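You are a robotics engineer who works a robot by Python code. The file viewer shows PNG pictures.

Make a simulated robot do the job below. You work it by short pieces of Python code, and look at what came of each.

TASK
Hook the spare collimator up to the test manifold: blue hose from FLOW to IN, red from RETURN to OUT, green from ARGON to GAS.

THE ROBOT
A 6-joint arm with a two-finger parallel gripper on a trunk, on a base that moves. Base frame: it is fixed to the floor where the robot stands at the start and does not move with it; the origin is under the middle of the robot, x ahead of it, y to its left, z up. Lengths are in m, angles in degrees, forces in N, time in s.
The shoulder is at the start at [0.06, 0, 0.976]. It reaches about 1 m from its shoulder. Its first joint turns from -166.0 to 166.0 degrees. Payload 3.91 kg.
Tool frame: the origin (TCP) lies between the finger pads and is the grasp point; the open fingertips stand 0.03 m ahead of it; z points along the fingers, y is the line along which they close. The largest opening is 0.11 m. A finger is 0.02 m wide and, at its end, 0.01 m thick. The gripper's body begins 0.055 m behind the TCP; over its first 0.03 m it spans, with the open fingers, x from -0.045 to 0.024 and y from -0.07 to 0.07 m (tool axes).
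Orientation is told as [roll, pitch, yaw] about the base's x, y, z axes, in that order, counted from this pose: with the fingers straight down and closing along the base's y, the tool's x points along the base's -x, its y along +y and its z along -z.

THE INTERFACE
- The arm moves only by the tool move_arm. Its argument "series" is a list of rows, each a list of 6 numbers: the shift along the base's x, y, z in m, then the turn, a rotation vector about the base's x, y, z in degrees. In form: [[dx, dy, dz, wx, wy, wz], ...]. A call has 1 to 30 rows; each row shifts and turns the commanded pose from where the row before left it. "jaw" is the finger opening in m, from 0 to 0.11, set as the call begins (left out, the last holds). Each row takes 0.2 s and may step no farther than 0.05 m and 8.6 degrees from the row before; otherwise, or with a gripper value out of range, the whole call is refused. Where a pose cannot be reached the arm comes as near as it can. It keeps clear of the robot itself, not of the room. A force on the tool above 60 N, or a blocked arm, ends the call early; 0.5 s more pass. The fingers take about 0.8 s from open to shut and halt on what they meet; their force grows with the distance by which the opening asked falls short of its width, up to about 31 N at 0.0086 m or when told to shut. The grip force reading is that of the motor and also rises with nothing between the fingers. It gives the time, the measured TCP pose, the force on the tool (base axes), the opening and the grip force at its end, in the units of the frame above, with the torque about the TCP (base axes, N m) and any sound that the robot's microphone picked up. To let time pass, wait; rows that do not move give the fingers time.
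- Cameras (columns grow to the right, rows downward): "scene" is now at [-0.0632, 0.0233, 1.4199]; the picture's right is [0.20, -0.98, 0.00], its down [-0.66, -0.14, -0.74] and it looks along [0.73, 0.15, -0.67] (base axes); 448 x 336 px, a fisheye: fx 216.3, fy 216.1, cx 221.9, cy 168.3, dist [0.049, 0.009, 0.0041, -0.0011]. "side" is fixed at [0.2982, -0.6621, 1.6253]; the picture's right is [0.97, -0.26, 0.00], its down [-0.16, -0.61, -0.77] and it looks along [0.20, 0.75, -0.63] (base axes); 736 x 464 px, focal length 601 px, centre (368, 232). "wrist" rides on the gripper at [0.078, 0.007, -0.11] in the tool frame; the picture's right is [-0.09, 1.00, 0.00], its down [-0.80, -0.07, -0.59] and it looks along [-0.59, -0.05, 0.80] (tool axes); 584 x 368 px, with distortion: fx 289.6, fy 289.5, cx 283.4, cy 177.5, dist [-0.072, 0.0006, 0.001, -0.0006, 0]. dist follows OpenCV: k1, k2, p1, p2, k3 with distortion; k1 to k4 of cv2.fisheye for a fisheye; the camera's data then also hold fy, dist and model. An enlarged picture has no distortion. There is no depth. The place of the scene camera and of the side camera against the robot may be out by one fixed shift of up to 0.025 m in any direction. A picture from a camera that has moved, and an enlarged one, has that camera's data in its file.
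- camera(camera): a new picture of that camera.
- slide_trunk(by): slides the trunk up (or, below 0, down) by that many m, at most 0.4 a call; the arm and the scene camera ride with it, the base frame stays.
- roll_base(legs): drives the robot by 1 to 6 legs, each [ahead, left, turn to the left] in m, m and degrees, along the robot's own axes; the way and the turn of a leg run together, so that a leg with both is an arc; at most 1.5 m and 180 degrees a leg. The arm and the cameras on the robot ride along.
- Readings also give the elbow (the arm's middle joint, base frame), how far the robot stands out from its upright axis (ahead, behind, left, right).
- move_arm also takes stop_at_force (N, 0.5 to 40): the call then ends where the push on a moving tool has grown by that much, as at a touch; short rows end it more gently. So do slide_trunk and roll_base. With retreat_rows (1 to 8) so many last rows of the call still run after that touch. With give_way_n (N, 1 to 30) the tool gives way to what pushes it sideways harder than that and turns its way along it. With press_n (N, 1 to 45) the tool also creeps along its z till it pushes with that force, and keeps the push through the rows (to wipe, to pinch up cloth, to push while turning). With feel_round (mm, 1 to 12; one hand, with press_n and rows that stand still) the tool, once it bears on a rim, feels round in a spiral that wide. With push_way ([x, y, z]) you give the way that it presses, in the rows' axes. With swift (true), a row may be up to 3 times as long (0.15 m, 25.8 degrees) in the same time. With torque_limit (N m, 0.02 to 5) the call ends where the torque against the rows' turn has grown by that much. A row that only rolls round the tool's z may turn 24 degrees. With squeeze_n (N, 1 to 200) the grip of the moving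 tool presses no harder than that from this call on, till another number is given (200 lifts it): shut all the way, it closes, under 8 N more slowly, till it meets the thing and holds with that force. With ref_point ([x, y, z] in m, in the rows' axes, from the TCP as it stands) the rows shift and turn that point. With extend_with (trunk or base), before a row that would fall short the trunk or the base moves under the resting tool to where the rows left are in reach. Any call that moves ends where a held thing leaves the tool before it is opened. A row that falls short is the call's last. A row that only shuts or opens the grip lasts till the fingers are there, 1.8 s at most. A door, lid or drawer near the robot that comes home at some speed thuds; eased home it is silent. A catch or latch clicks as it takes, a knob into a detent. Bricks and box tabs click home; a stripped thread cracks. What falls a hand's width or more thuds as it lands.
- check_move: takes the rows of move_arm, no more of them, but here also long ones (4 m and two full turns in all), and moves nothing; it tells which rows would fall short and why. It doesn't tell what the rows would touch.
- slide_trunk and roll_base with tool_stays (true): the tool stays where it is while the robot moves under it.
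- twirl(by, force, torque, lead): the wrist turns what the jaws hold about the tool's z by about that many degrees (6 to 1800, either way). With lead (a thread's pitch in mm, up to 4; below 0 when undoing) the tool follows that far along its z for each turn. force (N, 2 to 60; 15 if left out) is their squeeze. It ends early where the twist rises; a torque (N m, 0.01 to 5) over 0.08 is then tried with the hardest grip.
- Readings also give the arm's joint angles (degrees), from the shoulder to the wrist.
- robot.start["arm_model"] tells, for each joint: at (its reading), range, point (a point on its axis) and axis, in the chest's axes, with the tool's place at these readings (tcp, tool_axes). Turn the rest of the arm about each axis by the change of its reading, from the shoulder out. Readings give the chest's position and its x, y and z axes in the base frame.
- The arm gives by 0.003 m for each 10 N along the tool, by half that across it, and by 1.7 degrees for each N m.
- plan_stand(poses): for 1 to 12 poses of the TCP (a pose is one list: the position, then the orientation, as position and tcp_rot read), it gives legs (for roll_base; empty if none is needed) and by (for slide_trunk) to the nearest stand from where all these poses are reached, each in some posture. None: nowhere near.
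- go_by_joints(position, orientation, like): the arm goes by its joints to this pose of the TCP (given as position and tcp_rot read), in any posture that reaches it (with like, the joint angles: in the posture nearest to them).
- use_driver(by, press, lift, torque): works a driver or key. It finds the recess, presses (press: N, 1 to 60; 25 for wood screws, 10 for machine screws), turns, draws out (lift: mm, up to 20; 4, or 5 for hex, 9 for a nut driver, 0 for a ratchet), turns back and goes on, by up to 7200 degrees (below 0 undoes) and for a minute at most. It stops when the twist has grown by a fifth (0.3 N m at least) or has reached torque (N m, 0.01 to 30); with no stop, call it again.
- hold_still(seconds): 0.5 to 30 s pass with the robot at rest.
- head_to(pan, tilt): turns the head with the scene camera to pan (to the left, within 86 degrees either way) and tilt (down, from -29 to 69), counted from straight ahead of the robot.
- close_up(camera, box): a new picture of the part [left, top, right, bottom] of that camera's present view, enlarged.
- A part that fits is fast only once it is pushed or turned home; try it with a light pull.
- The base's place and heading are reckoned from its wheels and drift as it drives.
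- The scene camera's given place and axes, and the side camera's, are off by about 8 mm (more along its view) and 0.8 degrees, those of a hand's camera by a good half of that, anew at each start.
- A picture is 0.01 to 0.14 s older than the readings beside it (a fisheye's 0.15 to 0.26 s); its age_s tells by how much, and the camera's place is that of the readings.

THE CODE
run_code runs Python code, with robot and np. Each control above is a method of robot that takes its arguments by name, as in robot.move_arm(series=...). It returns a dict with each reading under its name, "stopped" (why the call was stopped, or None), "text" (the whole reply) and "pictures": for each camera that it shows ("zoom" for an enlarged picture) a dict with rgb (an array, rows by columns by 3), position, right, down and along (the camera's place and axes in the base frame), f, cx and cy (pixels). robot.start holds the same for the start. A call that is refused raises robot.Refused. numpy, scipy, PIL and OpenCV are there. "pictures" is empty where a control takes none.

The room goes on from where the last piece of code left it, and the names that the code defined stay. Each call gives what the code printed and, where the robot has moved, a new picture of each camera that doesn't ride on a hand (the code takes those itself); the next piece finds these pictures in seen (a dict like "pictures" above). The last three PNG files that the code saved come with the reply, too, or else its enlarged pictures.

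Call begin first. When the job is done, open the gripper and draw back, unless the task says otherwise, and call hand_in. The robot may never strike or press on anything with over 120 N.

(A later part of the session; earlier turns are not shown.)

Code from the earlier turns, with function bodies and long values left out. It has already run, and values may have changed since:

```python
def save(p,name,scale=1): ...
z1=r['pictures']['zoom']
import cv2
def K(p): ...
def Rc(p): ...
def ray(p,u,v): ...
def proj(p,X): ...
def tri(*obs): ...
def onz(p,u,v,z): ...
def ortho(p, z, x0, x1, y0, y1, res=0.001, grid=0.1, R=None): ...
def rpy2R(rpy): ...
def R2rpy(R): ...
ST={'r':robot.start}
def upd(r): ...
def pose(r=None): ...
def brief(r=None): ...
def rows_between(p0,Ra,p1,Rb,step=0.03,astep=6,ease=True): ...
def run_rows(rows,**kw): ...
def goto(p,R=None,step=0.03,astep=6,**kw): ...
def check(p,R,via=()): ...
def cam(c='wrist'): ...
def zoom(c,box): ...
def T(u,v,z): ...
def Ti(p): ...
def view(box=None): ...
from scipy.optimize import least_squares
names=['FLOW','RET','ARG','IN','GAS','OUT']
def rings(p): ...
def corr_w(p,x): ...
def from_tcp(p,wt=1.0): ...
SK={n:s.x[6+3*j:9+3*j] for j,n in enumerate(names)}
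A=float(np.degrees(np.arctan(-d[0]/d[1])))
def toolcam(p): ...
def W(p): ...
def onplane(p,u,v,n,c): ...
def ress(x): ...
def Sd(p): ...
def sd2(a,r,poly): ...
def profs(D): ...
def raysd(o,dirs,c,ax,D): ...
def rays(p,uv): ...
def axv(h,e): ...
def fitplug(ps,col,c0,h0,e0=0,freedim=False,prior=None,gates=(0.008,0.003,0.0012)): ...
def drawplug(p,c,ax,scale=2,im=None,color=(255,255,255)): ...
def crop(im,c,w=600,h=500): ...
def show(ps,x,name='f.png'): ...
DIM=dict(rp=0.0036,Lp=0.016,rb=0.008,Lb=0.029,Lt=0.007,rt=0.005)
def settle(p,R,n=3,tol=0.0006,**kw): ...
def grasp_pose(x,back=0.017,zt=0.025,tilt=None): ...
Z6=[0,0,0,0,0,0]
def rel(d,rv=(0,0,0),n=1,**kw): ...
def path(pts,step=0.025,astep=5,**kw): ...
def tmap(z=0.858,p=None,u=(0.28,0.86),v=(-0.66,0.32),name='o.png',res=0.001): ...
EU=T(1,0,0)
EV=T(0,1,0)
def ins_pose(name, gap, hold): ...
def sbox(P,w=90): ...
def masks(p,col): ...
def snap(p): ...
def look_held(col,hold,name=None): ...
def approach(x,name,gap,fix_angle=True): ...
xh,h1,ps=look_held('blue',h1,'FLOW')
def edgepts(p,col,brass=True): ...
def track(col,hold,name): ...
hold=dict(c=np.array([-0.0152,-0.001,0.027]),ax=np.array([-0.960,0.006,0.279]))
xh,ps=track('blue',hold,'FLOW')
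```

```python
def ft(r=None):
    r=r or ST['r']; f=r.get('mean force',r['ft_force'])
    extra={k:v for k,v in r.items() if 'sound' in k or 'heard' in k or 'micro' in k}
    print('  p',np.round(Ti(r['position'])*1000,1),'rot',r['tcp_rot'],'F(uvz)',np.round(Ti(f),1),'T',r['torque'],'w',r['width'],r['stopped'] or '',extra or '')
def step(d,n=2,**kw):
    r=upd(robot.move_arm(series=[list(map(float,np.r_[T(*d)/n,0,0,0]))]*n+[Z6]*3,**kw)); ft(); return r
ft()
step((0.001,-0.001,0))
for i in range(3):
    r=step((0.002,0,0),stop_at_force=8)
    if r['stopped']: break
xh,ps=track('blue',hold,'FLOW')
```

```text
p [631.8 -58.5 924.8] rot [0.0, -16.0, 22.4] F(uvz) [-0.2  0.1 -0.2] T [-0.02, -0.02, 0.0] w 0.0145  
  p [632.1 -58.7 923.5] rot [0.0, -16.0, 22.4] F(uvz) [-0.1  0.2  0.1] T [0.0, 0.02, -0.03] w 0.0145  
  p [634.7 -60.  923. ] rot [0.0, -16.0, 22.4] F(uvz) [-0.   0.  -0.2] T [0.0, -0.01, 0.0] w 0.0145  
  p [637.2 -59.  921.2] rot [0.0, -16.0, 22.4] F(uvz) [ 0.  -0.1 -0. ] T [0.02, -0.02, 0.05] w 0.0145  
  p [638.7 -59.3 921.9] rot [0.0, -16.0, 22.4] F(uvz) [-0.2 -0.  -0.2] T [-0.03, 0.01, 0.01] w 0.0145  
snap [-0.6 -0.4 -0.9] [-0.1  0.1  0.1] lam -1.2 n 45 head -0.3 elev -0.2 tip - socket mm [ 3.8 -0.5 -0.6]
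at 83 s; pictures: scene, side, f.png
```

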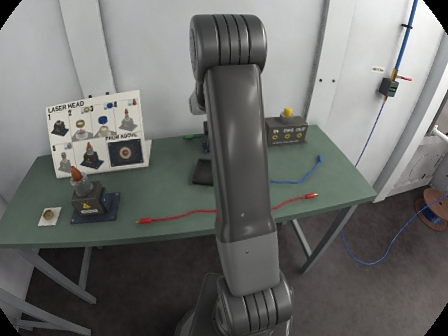

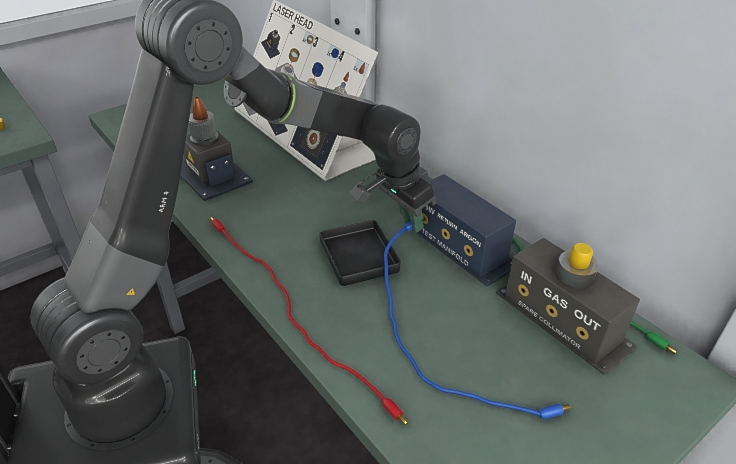

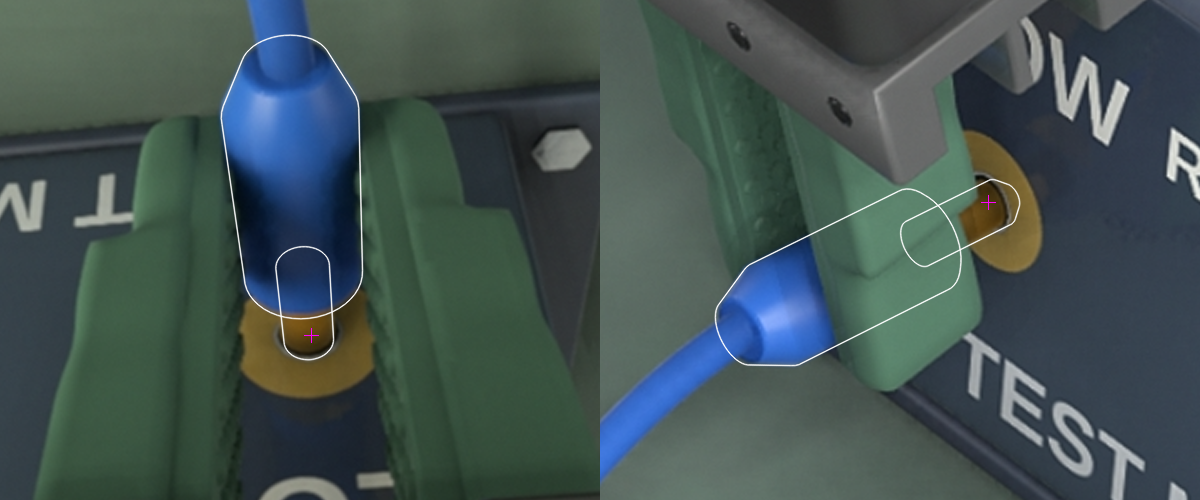

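```python
known=set(robot.start)|{'mean force',"joints allow a turn about the tool's z of"}
def ft(r=None):
    r=r or ST['r']; f=r.get('mean force',r['ft_force'])
    extra={k:v for k,v in r.items() if k not in known and not k.startswith('stopped')}
    print('  p',np.round(Ti(r['position'])*1000,1),'rot',r['tcp_rot'],'F(uvz)',np.round(Ti(f),1),'T',r['torque'],'w',r['width'],r['stopped'] or '',extra or '')
    return Ti(f)
def fu(r): return Ti(r.get('mean force',r['ft_force']))[0]
for i in range(8):
    r=step((0.002,0,0.0001),stop_at_force=15)
    if r['stopped'] or fu(r)<-14: break
print(r['text'])
xh,ps=track('blue',hold,'FLOW')
```

```text
p [641.  -60.5 923.1] rot [0.0, -15.9, 22.4] F(uvz) [-2.1  0.6  0.3] T [0.0, 0.04, 0.01] w 0.0145  
  p [641.3 -59.  922.9] rot [0.0, -15.7, 22.3] F(uvz) [-4.6 -0.  -0.4] T [-0.04, 0.05, 0.02] w 0.0145  
  p [643.9 -59.2 922.7] rot [0.0, -15.8, 22.5] F(uvz) [-3.4  2.4 -0.4] T [0.05, 0.07, 0.08] w 0.0145  
  p [645.6 -60.1 923.7] rot [0.1, -15.5, 22.4] F(uvz) [-3.5  1.9 -2. ] T [0.0, 0.14, 0.04] w 0.0145  
  p [647.8 -59.1 924.1] rot [0.1, -15.4, 22.4] F(uvz) [-7.1  1.5  0.3] T [-0.07, 0.16, 0.04] w 0.0145  
  p [647.3 -60.5 924.1] rot [0.2, -15.3, 22.5] F(uvz) [-8.9  2.7 -2.5] T [0.0, 0.25, 0.09] w 0.0145  
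  p [647.6 -60.5 923.7] rot [0.2, -15.1, 22.5] F(uvz) [-11.8   2.9  -2.3] T [-0.06, 0.35, 0.13] w 0.0145  
  p [649.3 -60.  924.3] rot [0.0, -15.2, 22.4] F(uvz) [-9.6  1.7 -2.1] T [-0.07, 0.3, 0.05] w 0.0145  
t: 92.6
position: [0.6209, 0.1992, 0.9243]
tcp_rot: [0.0, -15.2, 22.4]
ft_force: [-10.0, -2.6, -2.3]
mean force: [-9.45, -2.23, -2.07]
torque: [-0.07, 0.3, 0.05]
width: 0.0145
finger_force: 31.1
joint angles: [-26.1, 40.8, 0.0, 77.3, -1.1, 46.8, 4.3]
elbow: [0.2772, 0.1035, 1.334]
joints allow a turn about the tool's z of: [160.0, -170.0]
trunk travel left (down, up): [-0.391, 0.149]
robot x, y, heading: [-0.0009, 0.0018, -0.0]
stands out: [0.654, 0.28, 0.29, 0.28]
chest position: [0.0007, 0.001, 0.9753]
chest axes: [[1.0, 0.0, -0.0004], [0.0, 1.0, -0.0006], [0.0004, 0.0006, 1.0]]
head pan, tilt: [11.7, 42.0]
snap [-0.9  0.6 -1.1] [-0.1  0.1  0. ] lam 0.5 n 44 head -0.3 elev -1.0 tip - socket mm [15.8  0.  -0.9]
at 93 s; pictures: scene, side, f.png
```

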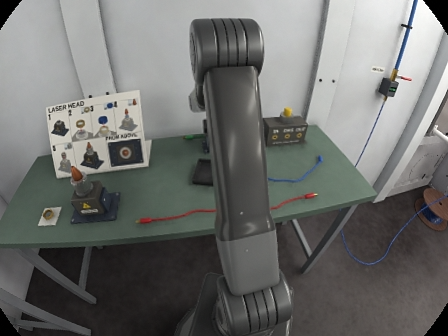

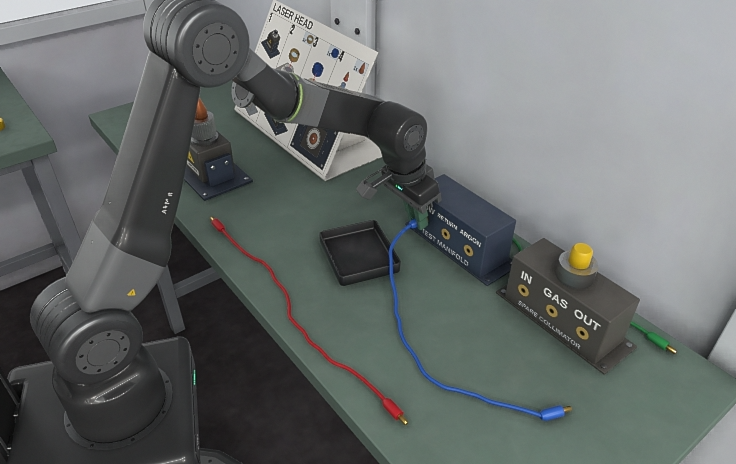

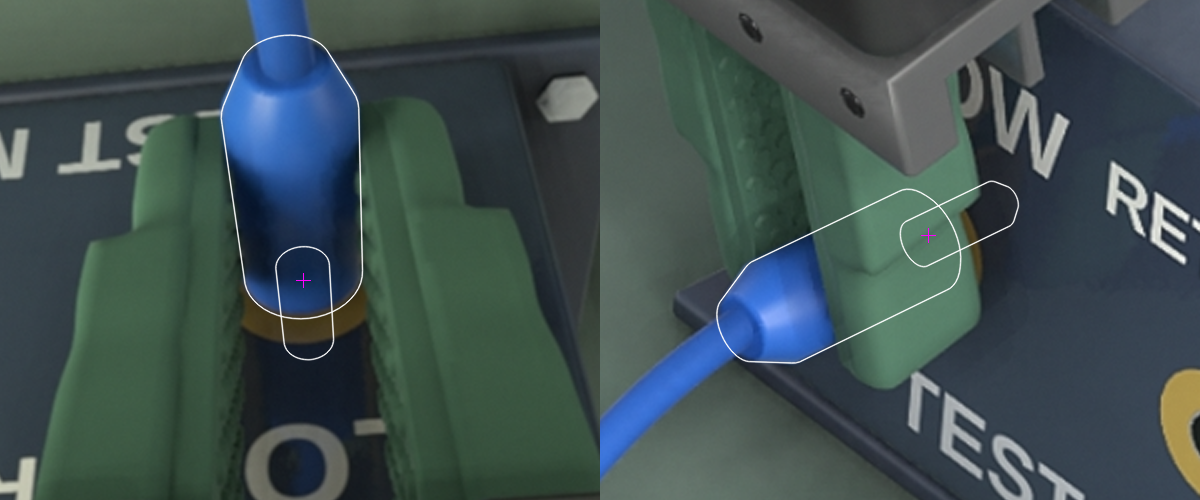

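```python
for i in range(4):
    r=step((0.0015,0,0))
    if r['stopped'] or fu(r)<-18: break
xh,ps=track('blue',hold,'FLOW')
print('ease off')
for i in range(12):
    r=step((-0.0015 if fu(ST['r'])<-4 else -0.001,0,0))
    if r['stopped'] or fu(r)>2.5: break
xh,ps=track('blue',hold,'FLOW')
```

```text
p [649.3 -59.9 924.3] rot [0.0, -15.2, 22.4] F(uvz) [-10.    0.8  -2.3] T [-0.11, 0.34, 0.01] w 0.0145  
  p [651.6 -60.2 923.2] rot [0.0, -15.2, 22.4] F(uvz) [-10.4   1.3  -1.3] T [-0.09, 0.28, 0.09] w 0.0145  {'heard': 'snap'}
  p [651.8 -60.1 923.3] rot [0.1, -14.9, 22.5] F(uvz) [-14.6  -0.4  -0.9] T [-0.12, 0.33, 0.04] w 0.0145  
  p [651.9 -60.1 923.4] rot [-0.2, -14.8, 22.4] F(uvz) [-20.1  -1.8  -1.2] T [-0.25, 0.39, 0.07] w 0.0145  
snap [-0.7  0.3 -0.9] [-0.1  0.1  0.1] lam -0.3 n 44 head -0.4 elev -1.4 tip - socket mm [17.5 -0.2 -0.8]
ease off
  p [651.9 -60.1 923.4] rot [0.0, -14.7, 22.4] F(uvz) [-17.2  -0.4  -1.2] T [-0.19, 0.36, 0.08] w 0.0145  
  p [651.9 -60.1 923.4] rot [0.0, -14.8, 22.4] F(uvz) [-14.3  -0.5  -1. ] T [-0.14, 0.36, 0.03] w 0.0145  
  p [651.8 -60.1 923.3] rot [0.0, -15.0, 22.6] F(uvz) [-9.8  0.5 -1.4] T [-0.07, 0.31, 0.05] w 0.0145  
  p [651.6 -60.2 923.2] rot [-0.2, -15.3, 22.5] F(uvz) [-5.  -0.3 -1.8] T [-0.06, 0.22, 0.08] w 0.0145  
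  p [651.6 -60.2 923.1] rot [-0.2, -15.4, 22.5] F(uvz) [-2.7  1.1 -2.2] T [-0.07, 0.19, 0.08] w 0.0145  
  p [651.5 -60.2 923. ] rot [0.0, -15.7, 22.6] F(uvz) [-0.1  2.  -3.2] T [-0.01, 0.19, 0.1] w 0.0145  
  p [651.5 -60.1 923. ] rot [-0.1, -15.8, 22.6] F(uvz) [ 2.8 -0.7 -4. ] T [-0.02, 0.09, -0.01] w 0.0145  
snap [-0.6  0.3 -0.8] [-0.1  0.1  0.1] lam -0.3 n 44 head -0.2 elev -0.4 tip - socket mm [17.5 -0.2 -0.5]
at 106 s; pictures: scene, side, f.png
```

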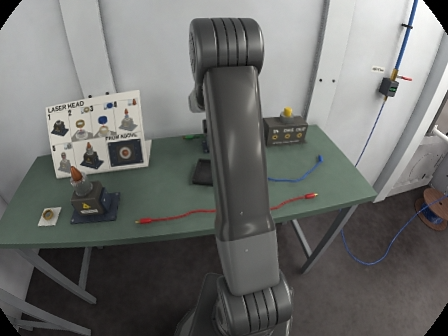

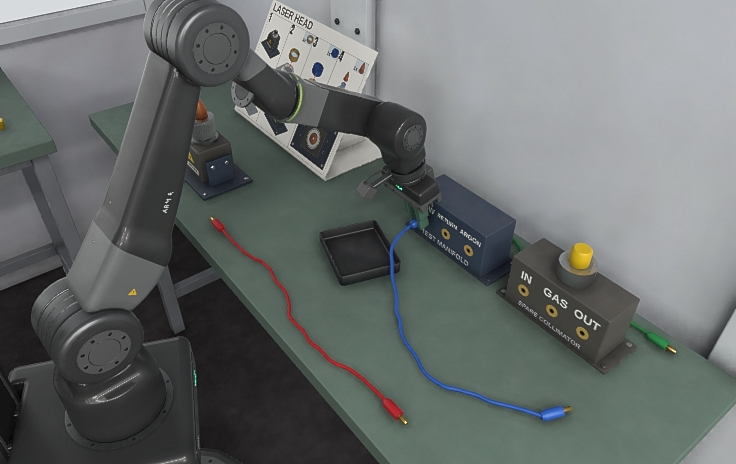

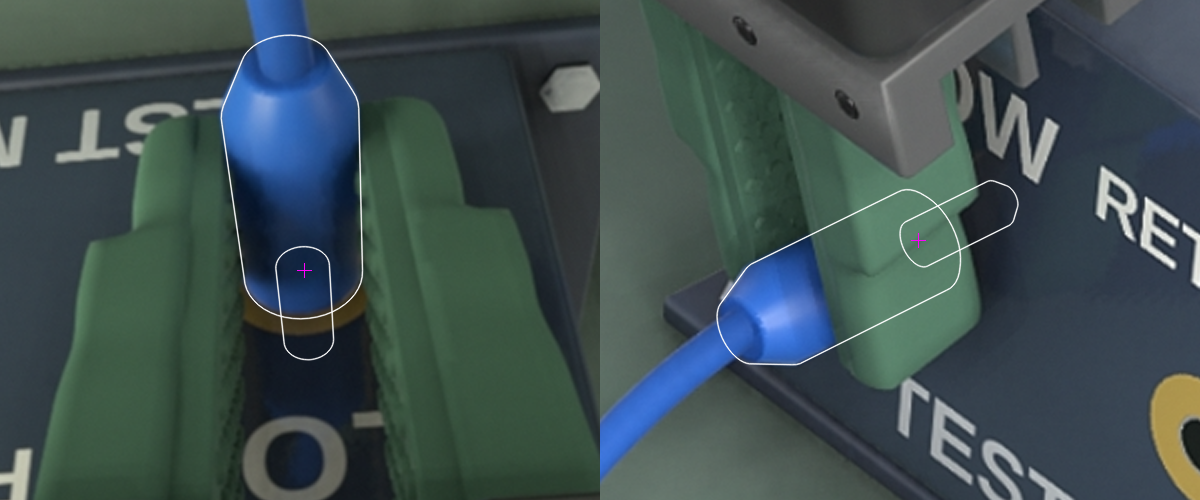

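```python
step((0.0008,0,0.0005))
r=upd(robot.move_arm(series=[Z6]*5,jaw=0.036)); ft()
rel(T(-0.012,0,0.05),n=4); rel(T(-0.03,-0.02,0.06),n=3); ft()
zs=zoom('side',sbox(SK['FLOW'],90)); save(zs,'a.png')
tmap()
zs=zoom('side',[505,380,605,443]); save(zs,'b.png')
```

```text
p [651.5 -60.  923.1] rot [-0.1, -15.5, 22.5] F(uvz) [ 0.1 -1.4 -6.4] T [-0.11, 0.15, 0.02] w 0.0145  
  p [652.9 -59.3 923.6] rot [-0.3, -15.2, 22.5] F(uvz) [-0.4 -0.4  0. ] T [0.0, -0.01, -0.01] w 0.0354  
  p [ 609.7  -78.6 1034.4] rot [-0.4, -15.5, 22.5] F(uvz) [-0.4  0.6  0.2] T [-0.02, 0.0, 0.01] w 0.0354
at 112 s; pictures: scene, side, a.png, o.png, b.png
```

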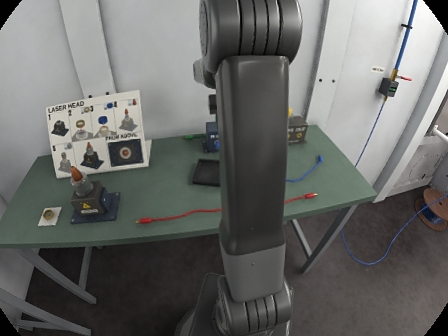

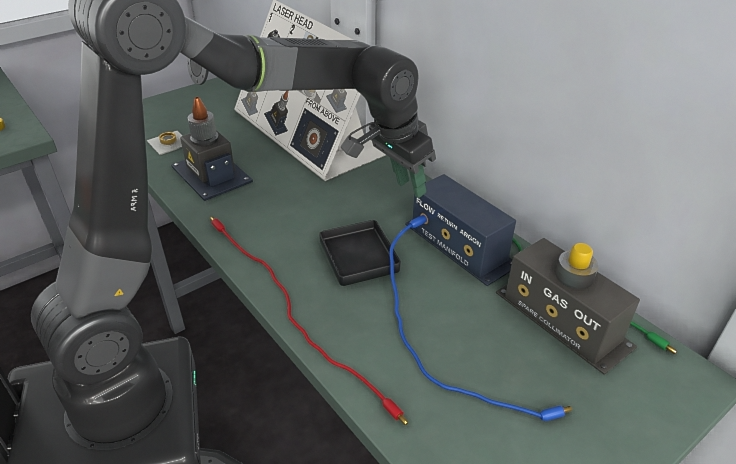

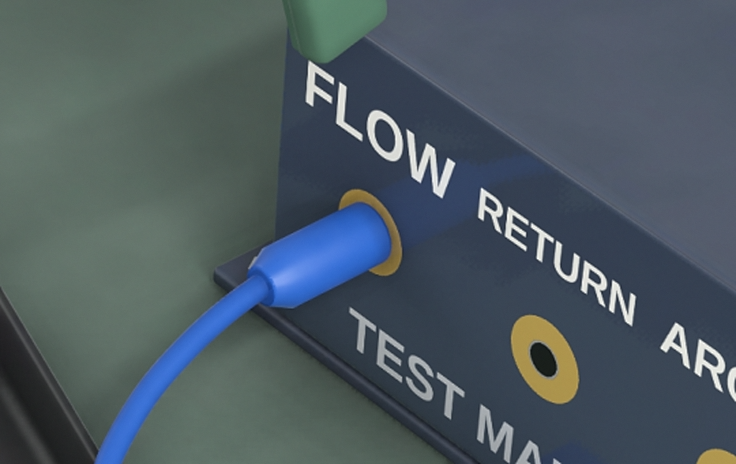

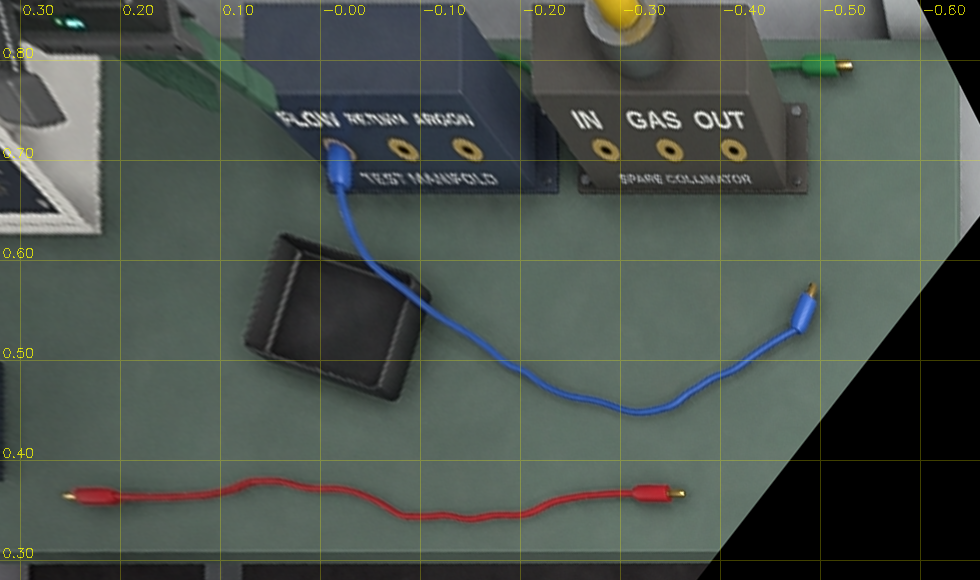

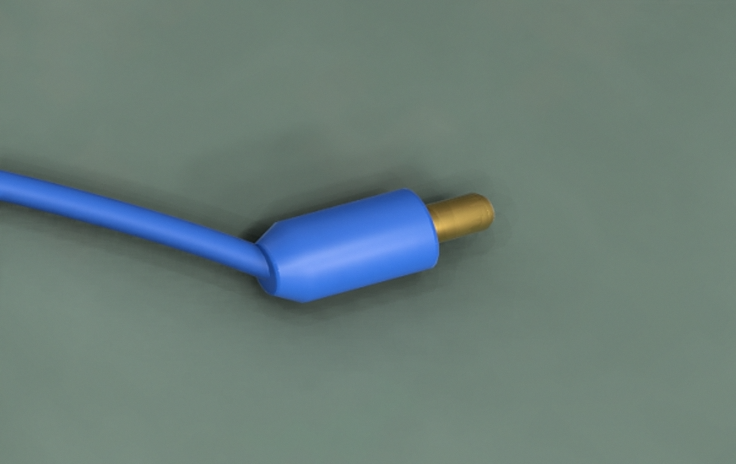

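```python
def find_on_table(col,c0,h0,hover=0.05,jaw=0.04):
    zs=Sd(zoom('side',sbox(c0,100)))
    x=fitplug([zs],col,c0,h0,prior=lambda x:np.array([(x[2]-0.858)*3000,x[4]*1.0])); return x,zs
def refine(col,x):
    p,z=view([190,50,390,210]); zs=zoom('side',sbox(x[:3],100)); ps=[W(z),Sd(zs)]
    x=fitplug(ps,col,x[:3],x[3],x[4],gates=(0.005,0.002,0.001)); show(ps,x); return x
xb,zs=find_on_table('blue',T(0.562,-0.487,0.858),A-17)
gp,gR=grasp_pose(xb)
path([(T(0.54,-0.25,1.05),[0,-15,15]),(gp+[0,0,0.09],gR),(gp+[0,0,0.035],gR)],jaw=0.04); ft()
xb=refine('blue',xb)
```

```text
fit n [265] rms mm 0.25 c [ 0.7082 -0.23    0.858 ] T [ 0.5615 -0.4891  0.858 ] head 2.9 elev -2.7 
  p [ 539.9 -481.5  918.9] rot [0.3, -15.3, 3.1] F(uvz) [-0.1  0.3  0.2] T [-0.02, 0.03, -0.01] w 0.0405  
fit n [185, 160] rms mm 0.18 c [ 0.7106 -0.2291  0.8563] T [ 0.564  -0.4893  0.8563] head 1.0 elev 0.5
at 118 s; pictures: scene, side, f.png
```

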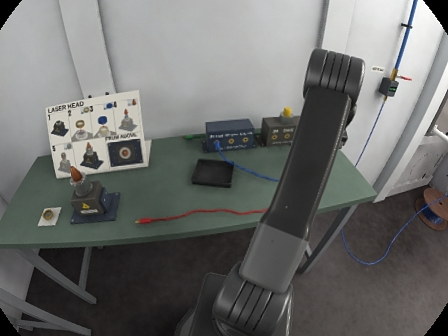

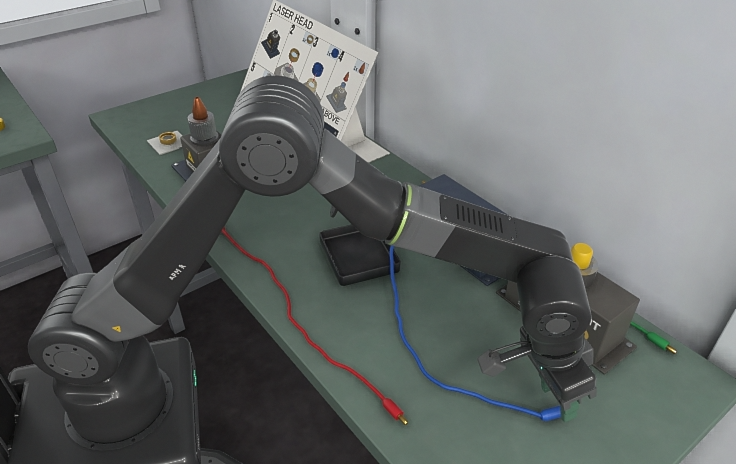

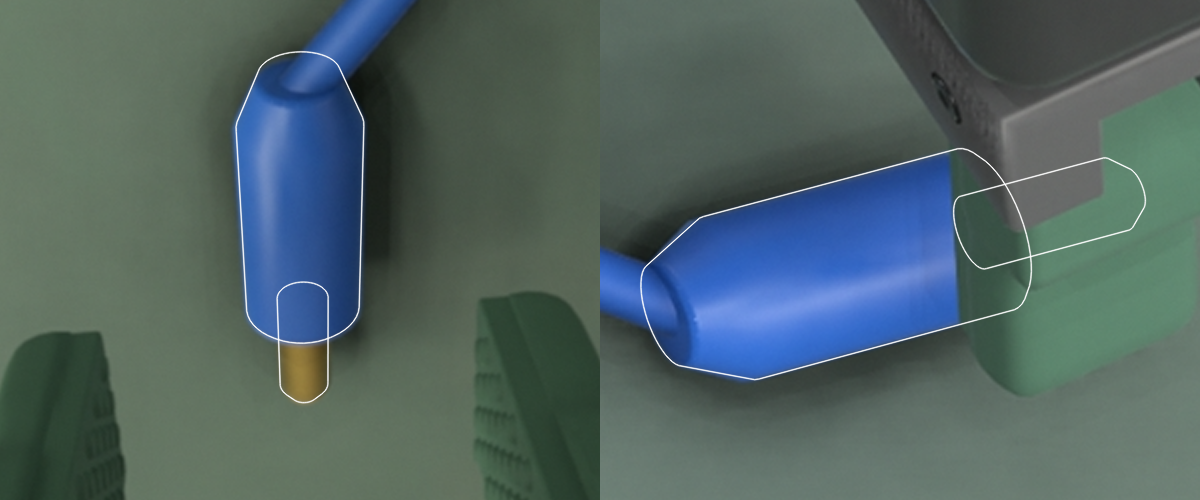

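```python
def pick(x,back=0.018,tilt=None,lift=0.05):
    gp,gR=grasp_pose(x,back,tilt=tilt)
    goto(gp+[0,0,0.008],gR,step=0.012); settle(gp+[0,0,0.008],gR,n=2,tol=0.001)
    r=upd(robot.move_arm(series=[[0,0,-0.001,0,0,0]]*14,stop_at_force=3)); ft()
    rel([0,0,0.001])
    r=upd(robot.move_arm(series=[Z6]*6,jaw=0.0)); ft()
    if lift: rel([0,0,lift],n=4); ft()
pick(xb)
hold=dict(c=np.array([-0.0162,-0.001,0.0275]),ax=np.array([-0.962,0.006,0.27]))
xh,h1,ps=look_held('blue',hold)
```

```text
p [ 540.6 -479.9  880.2] rot [0.0, -15.0, 1.0] F(uvz) [0.2 1.3 0. ] T [0.01, -0.01, -0.03] w 0.0405 stopped in row 13: the force on the tool changed by as much as was asked; the commanded pose now lies on the row's line, as far along as the tool got 
  p [ 540.3 -479.9  882.7] rot [0.1, -15.0, 1.0] F(uvz) [ 0.  -0.1  0.1] T [0.0, 0.01, -0.01] w 0.0147  
  p [ 542.2 -481.2  930.9] rot [0.1, -15.0, 1.0] F(uvz) [ 0.6  0.1 -0.7] T [-0.01, -0.01, 0.05] w 0.0147  
snap None None
fit n [158, 75] rms mm 0.24 c [ 0.7112 -0.2311  0.906 ] T [ 0.5638 -0.4913  0.906 ] head 0.7 elev -1.4 
in tool {'c': array([-0.0163, -0.0012,  0.0303]), 'ax': array([-0.9594, -0.0052,  0.2821])}
at 129 s; pictures: scene, side, f.png
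```

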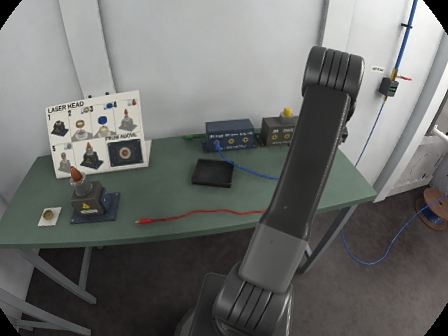

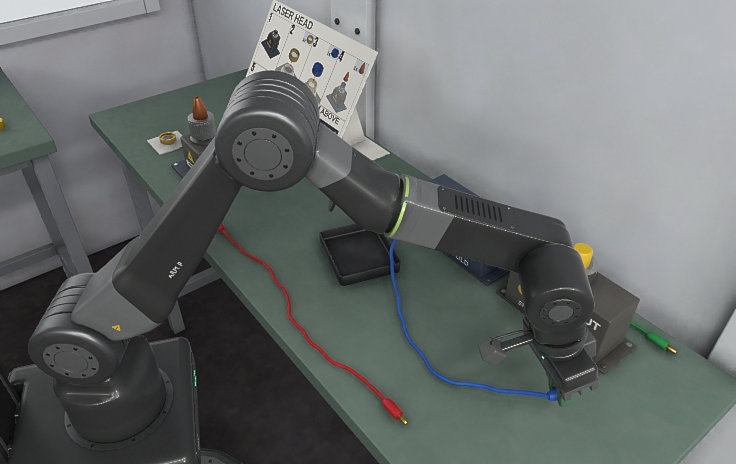

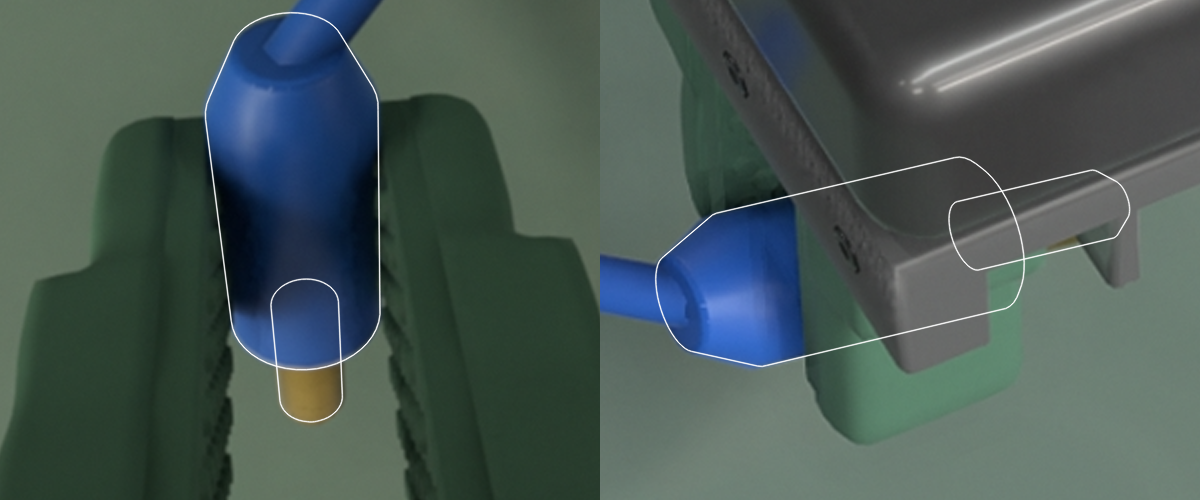

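```python
q=Sd(z1)
print('cap top',Ti(onplane(q,439,191,EV,-0.3714)),'cap base',Ti(onplane(q,434,217,EV,-0.3714)))
print('box front top right',Ti(onplane(q,493,334,EU,0.6715)),'manifold',Ti(onplane(q,256,167,EU,0.6715)), 'manifold left top',Ti(onplane(q,117,75,EU,0.6715)))
zt=onplane(q,493,334,EU,0.6715)[2]; print('rear',Ti(onz(q,551,288,zt)),Ti(onz(q,174,47,zt)))
zc=onplane(q,434,217,EV,-0.3714)[2]; print('cyl edge',Ti(onz(q,395,217,zc)),Ti(onz(q,471,222,zc)))
ip,iR=ins_pose('IN',0.02,hold); print(Ti(ip))
path([(T(0.56,-0.38,0.95),[0,-15,15]),(ip+T(-0.02,0,0.01),iR),(ip,iR)],step=0.02); ft()
xh,h1,ps=look_held('blue',hold,'IN')
```

```text
cap top [ 0.7099 -0.3714  1.0141] cap base [ 0.7142 -0.3714  0.9837]
box front top right [ 0.6715 -0.466   0.9542] manifold [ 0.6715 -0.218   0.9584] manifold left top [ 0.6715 -0.0301  0.9547]
rear [ 0.7502 -0.4651  0.9542] [ 0.7514 -0.0279  0.9542]
cyl edge [ 0.6891 -0.3518  0.9837] [ 0.7329 -0.3937  0.9837]
[ 0.6128 -0.3101  0.9222]
  p [ 613.7 -307.4  924.3] rot [0.0, -15.7, 22.7] F(uvz) [ 0.2  0.  -0.7] T [-0.01, 0.0, 0.02] w 0.0147  
snap [-0.6 -1.1 -1.3] [-0. -0. -0.]
fit n [155, 72] rms mm 0.28 c [ 0.7057 -0.0364  0.8998] T [ 0.635  -0.31    0.8998] head 22.4 elev -0.3 
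in tool {'c': array([-0.0159, -0.0013,  0.0285]), 'ax': array([-0.961 , -0.0057,  0.2764])}
tip - socket (u,v,z) mm [-20.8552   1.0028  -0.337 ]
at 132 s; pictures: scene, side, f.png
```

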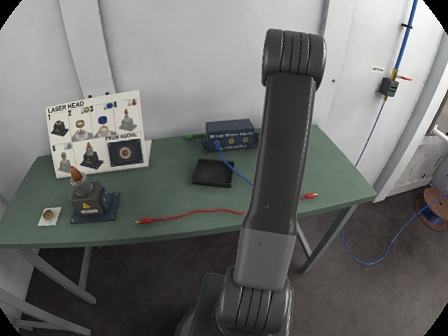

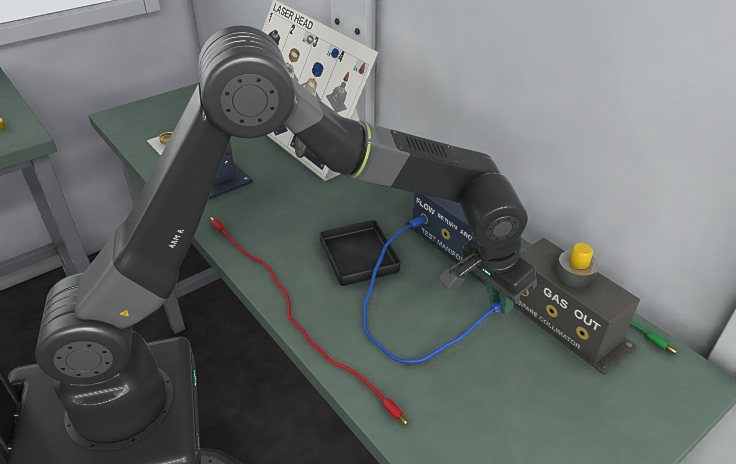

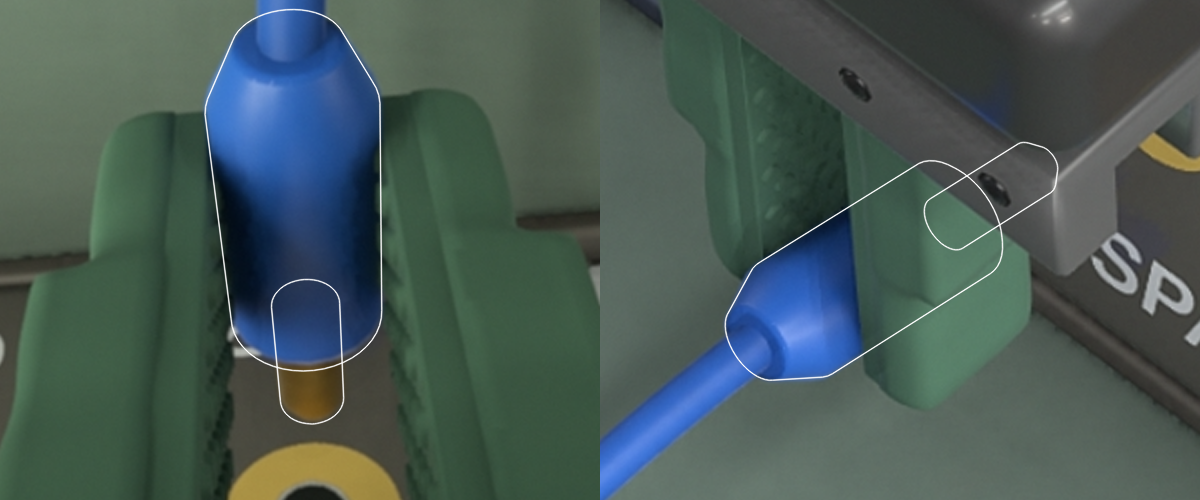

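```python
hold=dict(c=np.array([-0.0157,-0.0012,0.0285]),ax=np.array([-0.961,-0.002,0.2764]))
def err(x,name): return Ti(x[:3]+DIM['Lp']*axv(*x[3:5])-SK[name])
def align(col,hold,name,x):
    e=err(x,name); rel(T(-e[0]-0.005,-e[1]*0.7,-e[2]*0.7-0.0003),n=4)
    for i in range(6):
        x,ps=track(col,hold,name); e=err(x,name); e[2]+=0.0004
        if abs(e[1])<0.0007 and abs(e[2])<0.0007: break
        rel(T(min(0.001,-e[0]-0.002),-e[1]*0.7,-e[2]*0.7),n=2)
    return x
xh=align('blue',hold,'IN',xh)
```

```text
snap [ 0.1 -0.5 -0.1] [-0. -0. -0.] lam 0.2 n 52 head -0.4 elev -0.3 tip - socket mm [-5.8  0.9 -1.1]
snap [-0.3 -0.6 -0.5] [-0. -0. -0.] lam 1.7 n 52 head -0.4 elev -0.3 tip - socket mm [-4.3 -0.5 -1.3]
snap [-1.3 -0.2 -1.7] [-0.1  0.1  0. ] lam -0.1 n 53 head -0.4 elev -0.3 tip - socket mm [-3.2 -0.3  0.2]
at 137 s; pictures: scene, side, f.png
```

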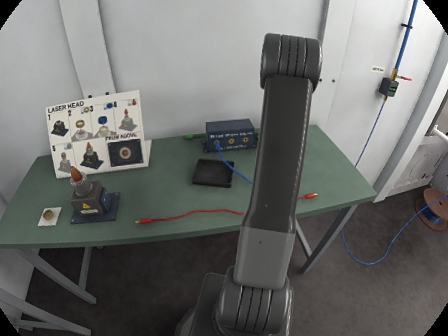

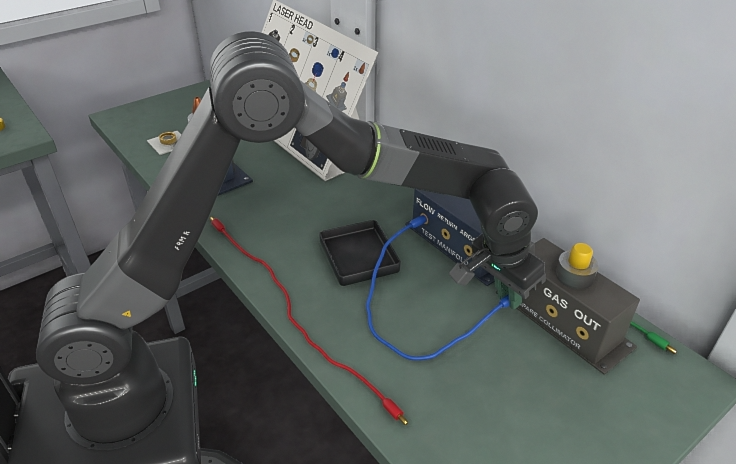

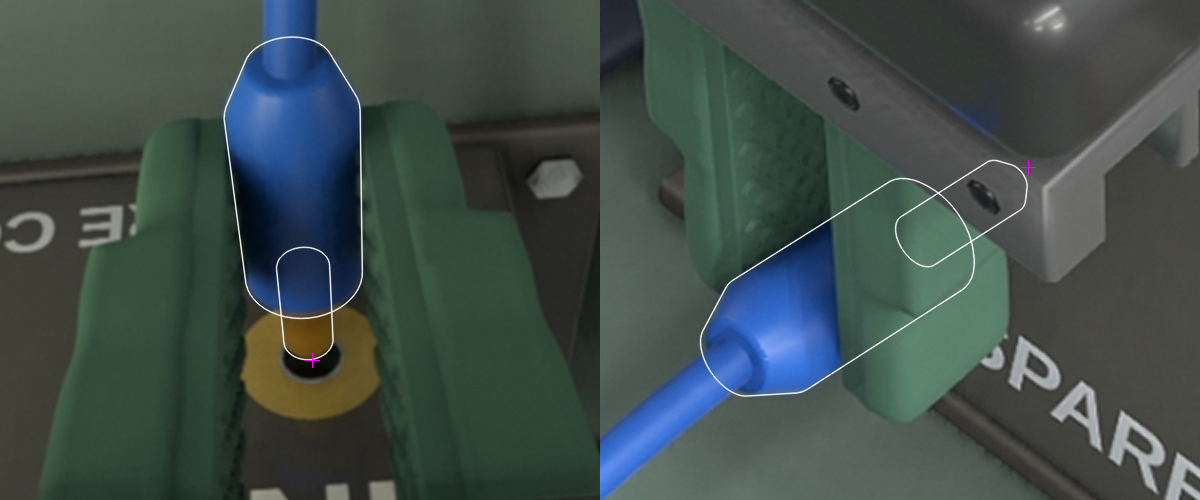

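```python
def enter(col,hold,name):
    for i in range(4):
        r=step((0.002,0,-0.0001),stop_at_force=7)
        if r['stopped'] or fu(r)<-6: break
    return track(col,hold,name)[0]
def seat(col,hold,name,fmax=19):
    snapd=False
    for i in range(16):
        f=Ti(ST['r'].get('mean force',ST['r']['ft_force']))
        r=step((0.002 if f[0]>-12 else 0.0015,float(np.clip(f[1]*0.0001,-3e-4,3e-4)),float(np.clip(f[2]*0.0001,-3e-4,3e-4))))
        snapd|='heard' in r
        if r['stopped'] or fu(r)<-fmax or (snapd and fu(r)<-14): break
    print('snap heard:',snapd)
    return track(col,hold,name)[0],snapd
xh=enter('blue',hold,'IN')
if err(xh,'IN')[0]>0.0025: xh,ok=seat('blue',hold,'IN')
```

```text
p [ 633.8 -307.5  923.7] rot [0.0, -15.7, 22.7] F(uvz) [-0.1  0.  -0.5] T [0.0, -0.02, 0.01] w 0.0147  
  p [ 634.3 -308.9  923.8] rot [0.0, -15.7, 22.7] F(uvz) [-0.   0.2 -0.3] T [-0.01, 0.02, -0.01] w 0.0147  
  p [ 636.3 -308.3  925.1] rot [0.0, -15.7, 22.7] F(uvz) [-0.2 -0.4 -0.5] T [0.01, -0.01, -0.03] w 0.0147  
  p [ 638.  -310.2  923.6] rot [0.0, -15.8, 22.7] F(uvz) [-1.  -0.5  1.2] T [0.02, -0.03, -0.02] w 0.0147  
snap [-0.8 -0.1 -1.1] [-0.1  0.1  0. ] lam -0.3 n 51 head -0.4 elev -0.2 tip - socket mm [ 3.4 -0.1 -0.9]
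  p [ 639.1 -309.8  923. ] rot [0.1, -15.8, 22.6] F(uvz) [-2.3 -0.8  0.6] T [-0.02, 0.03, -0.03] w 0.0147  
  p [ 641.2 -310.   924.2] rot [-0.1, -15.8, 22.8] F(uvz) [-3.4 -0.5  1.1] T [-0.03, 0.04, -0.02] w 0.0147  
  p [ 641.5 -309.8  924.3] rot [0.0, -15.8, 22.7] F(uvz) [-3.4 -1.  -0.9] T [-0.09, 0.07, -0.04] w 0.0147  
  p [ 644.1 -310.6  925.3] rot [0.0, -15.6, 22.6] F(uvz) [-5.3 -2.6 -0.9] T [-0.13, 0.16, -0.08] w 0.0147  
  p [ 645.8 -310.2  924.2] rot [0.1, -15.6, 23.0] F(uvz) [-7.4  1.4  1.6] T [0.01, 0.12, 0.08] w 0.0147  
  p [ 646.4 -310.   925.4] rot [0.2, -15.1, 22.8] F(uvz) [-10.5   1.    0.5] T [-0.11, 0.27, 0.04] w 0.0147  
  p [ 647.5 -309.5  924.7] rot [0.1, -15.0, 22.6] F(uvz) [-13.4  -0.3  -0.1] T [-0.13, 0.31, -0.01] w 0.0147  
  p [ 652.1 -309.7  925.8] rot [0.1, -15.1, 22.6] F(uvz) [-9.7 -0.9 -1.2] T [-0.11, 0.25, 0.01] w 0.0147  {'heard': 'snap'}
  p [ 652.5 -309.8  925.9] rot [0.1, -15.1, 22.6] F(uvz) [-13.   -0.7   0.8] T [-0.12, 0.31, 0.01] w 0.0147  
  p [ 652.5 -309.7  925.9] rot [0.1, -14.9, 22.6] F(uvz) [-16.2  -1.7   0.9] T [-0.19, 0.31, 0.01] w 0.0147  
snap heard: True
snap [-1.5 -0.9 -1.8] [-0. -0. -0.] lam 1.1 n 51 head -0.5 elev -1.1 tip - socket mm [17.9 -0.1 -0.7]
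at 153 s; pictures: scene, side, f.png
```

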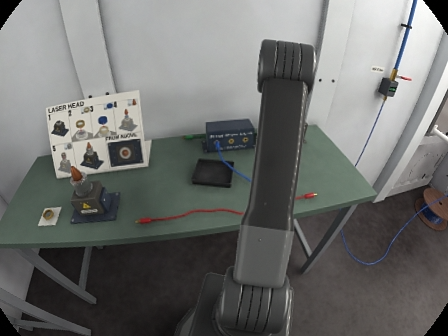

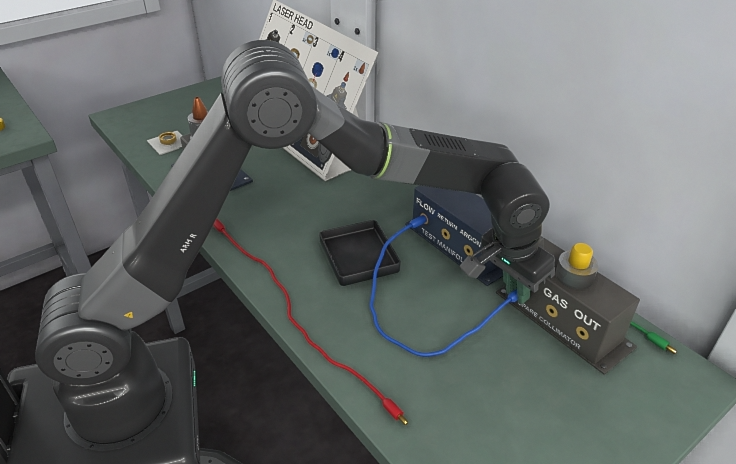

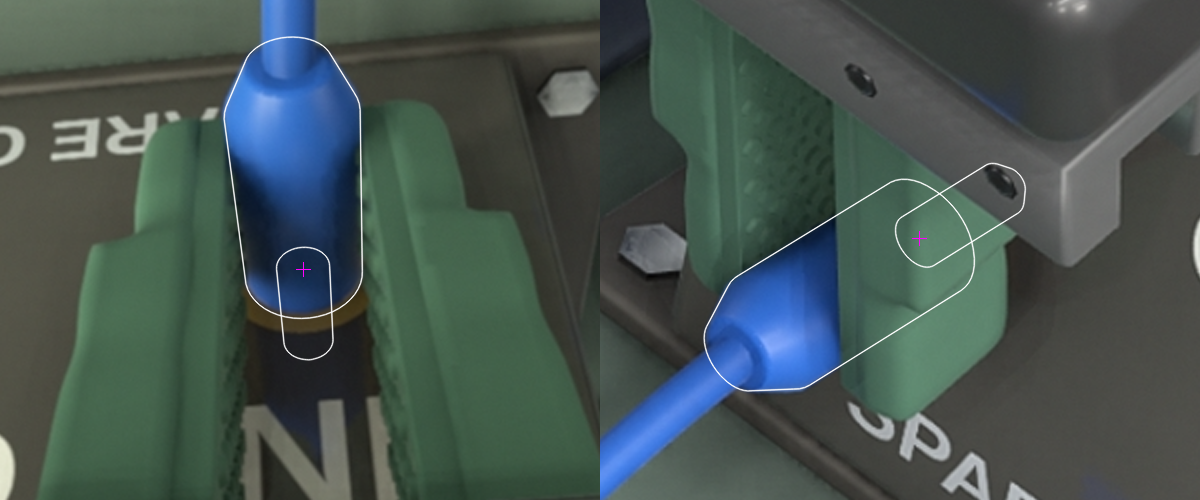

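```python
def tug_release(col,hold,name):
    for i in range(14):
        f=Ti(ST['r'].get('mean force',ST['r']['ft_force']))
        r=step((-0.002 if f[0]<-6 else -0.001,float(np.clip(f[1]*0.0001,-3e-4,3e-4)),float(np.clip(f[2]*0.0001,-3e-4,3e-4))))
        if r['stopped'] or fu(r)>2.5: break
    x=track(col,hold,name)[0]
    if err(x,name)[0]<0.0165: print('NOT HOME'); return False
    step((0.0007,0,0))
    r=upd(robot.move_arm(series=[Z6]*5,jaw=0.036)); ft()
    rel(T(-0.02,0,0.035),n=4); rel(T(-0.04,0,0.07),n=3); ft(); return True
if tug_release('blue',hold,'IN'):
    save(zoom('side',sbox(SK['IN'],90)),'a.png')
    xr,zs=find_on_table('red',T(0.364,0.24,0.858),A+90)
    gp,gR=grasp_pose(xr); print(Ti(gp))
    pts=[(T(0.48,-0.08,1.06),[0,-15,55]),(T(0.38,0.17,1.04),[0,-15,105]),(gp+[0,0,0.08],gR),(gp+[0,0,0.035],gR)]
    print(check(*pts[-1],via=pts[:-1]))
    path(pts[:-1],jaw=0.04); ft()
```

```text
p [ 652.5 -309.8  925.9] rot [0.2, -15.1, 22.8] F(uvz) [-11.   -1.2   0.7] T [-0.17, 0.26, -0.02] w 0.0147  
  p [ 652.5 -309.8  925.8] rot [0.2, -15.2, 22.8] F(uvz) [-8.7 -0.   0.4] T [-0.09, 0.24, 0.02] w 0.0147  
  p [ 652.2 -309.6  925.6] rot [0.0, -15.7, 22.7] F(uvz) [-0.6 -1.9 -1.2] T [-0.13, 0.11, 0.01] w 0.0147  
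  p [ 652.2 -309.5  925.6] rot [-0.2, -15.7, 22.8] F(uvz) [ 2.6 -3.6 -0.9] T [-0.1, 0.01, -0.1] w 0.0147  
snap [-1.7 -0.7 -2.1] [-0.1  0.1  0. ] lam 0.9 n 50 head -0.5 elev -0.3 tip - socket mm [17.5 -0.1 -0.5]
  p [ 652.2 -309.6  925.6] rot [-0.2, -15.6, 22.8] F(uvz) [ 0.6 -0.1 -0.7] T [0.0, -0.02, -0.01] w 0.0147  
  p [ 652.2 -309.3  925.8] rot [0.1, -15.6, 22.7] F(uvz) [ 0.2 -0.2 -0.2] T [-0.02, 0.02, -0.03] w 0.0364  
  p [ 592.4 -310.9 1029.2] rot [0.1, -15.5, 22.8] F(uvz) [-0.5  0.8  0. ] T [-0.02, 0.05, 0.03] w 0.0364  
fit n [138] rms mm 0.22 c [0.2421 0.3603 0.858 ] T [0.3639 0.2366 0.858 ] head 113.4 elev 0.2 
[0.364  0.2131 0.8821]
every row is in reach
  p [362.7 211.  963.5] rot [-0.4, -14.9, 113.5] F(uvz) [-0.5 -0.6  0.1] T [-0.01, 0.01, 0.04] w 0.0403
at 170 s; pictures: scene, side, f.png, a.png
```

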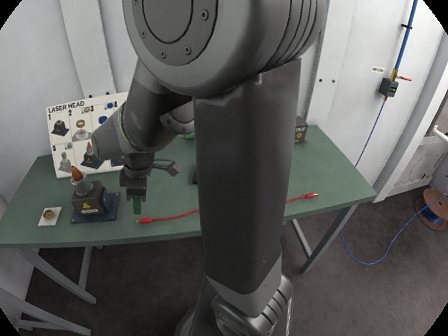

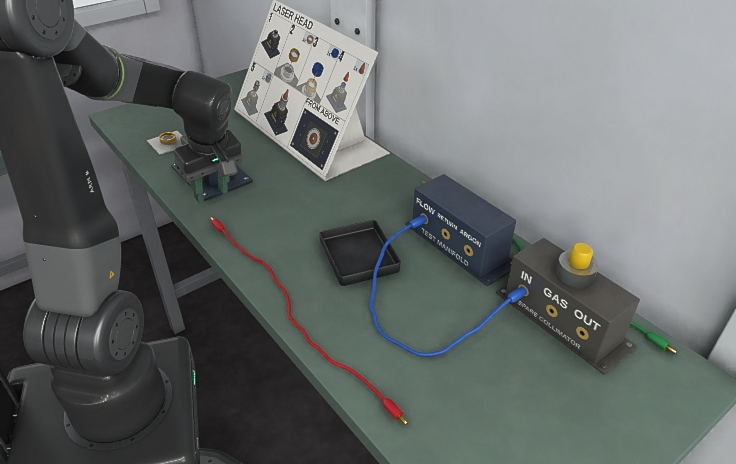

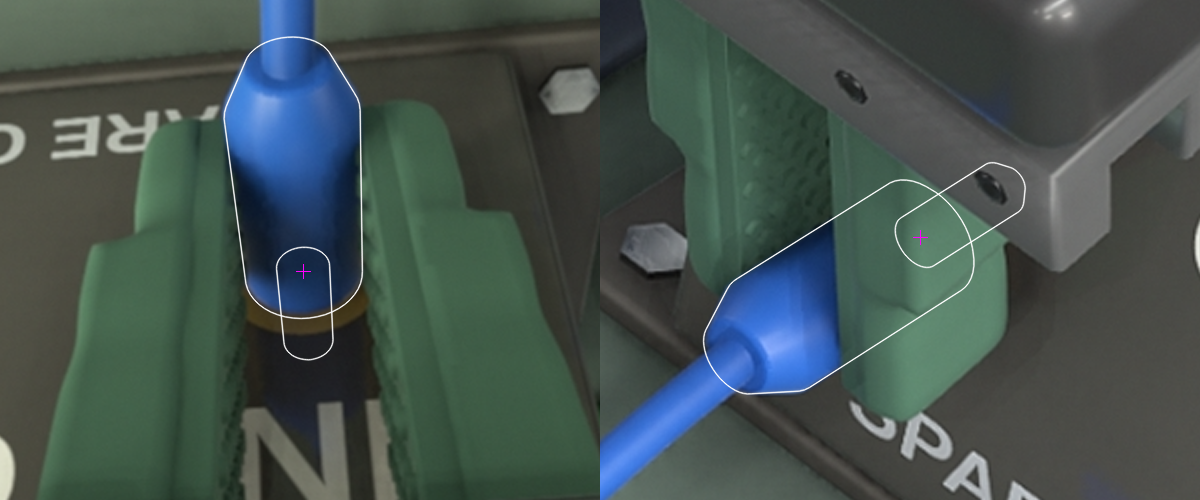

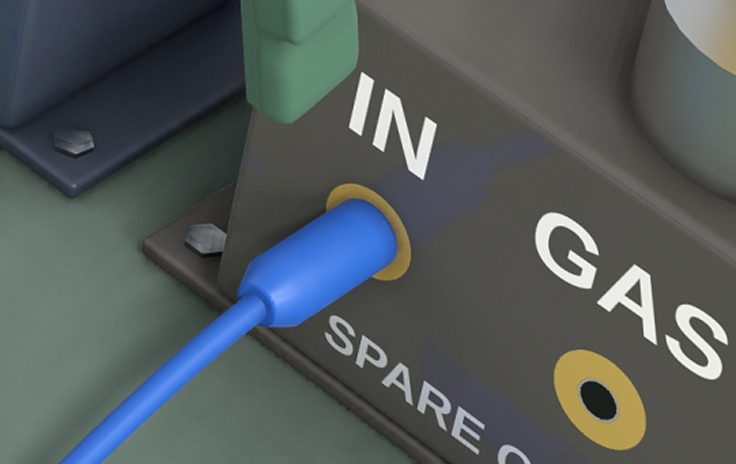

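```python
goto(gp+[0,0,0.035],gR,step=0.015); ft()
xr=refine('red',xr)
```

```text
p [364.2 213.9 914.6] rot [0.0, -15.0, 113.3] F(uvz) [-0.4 -0.3 -0.3] T [-0.03, -0.03, 0.02] w 0.0403  
fit n [163, 139] rms mm 0.49 c [0.2425 0.3603 0.8575] T [0.3643 0.2365 0.8575] head 113.0 elev -0.2
at 172 s; pictures: scene, side, f.png
```

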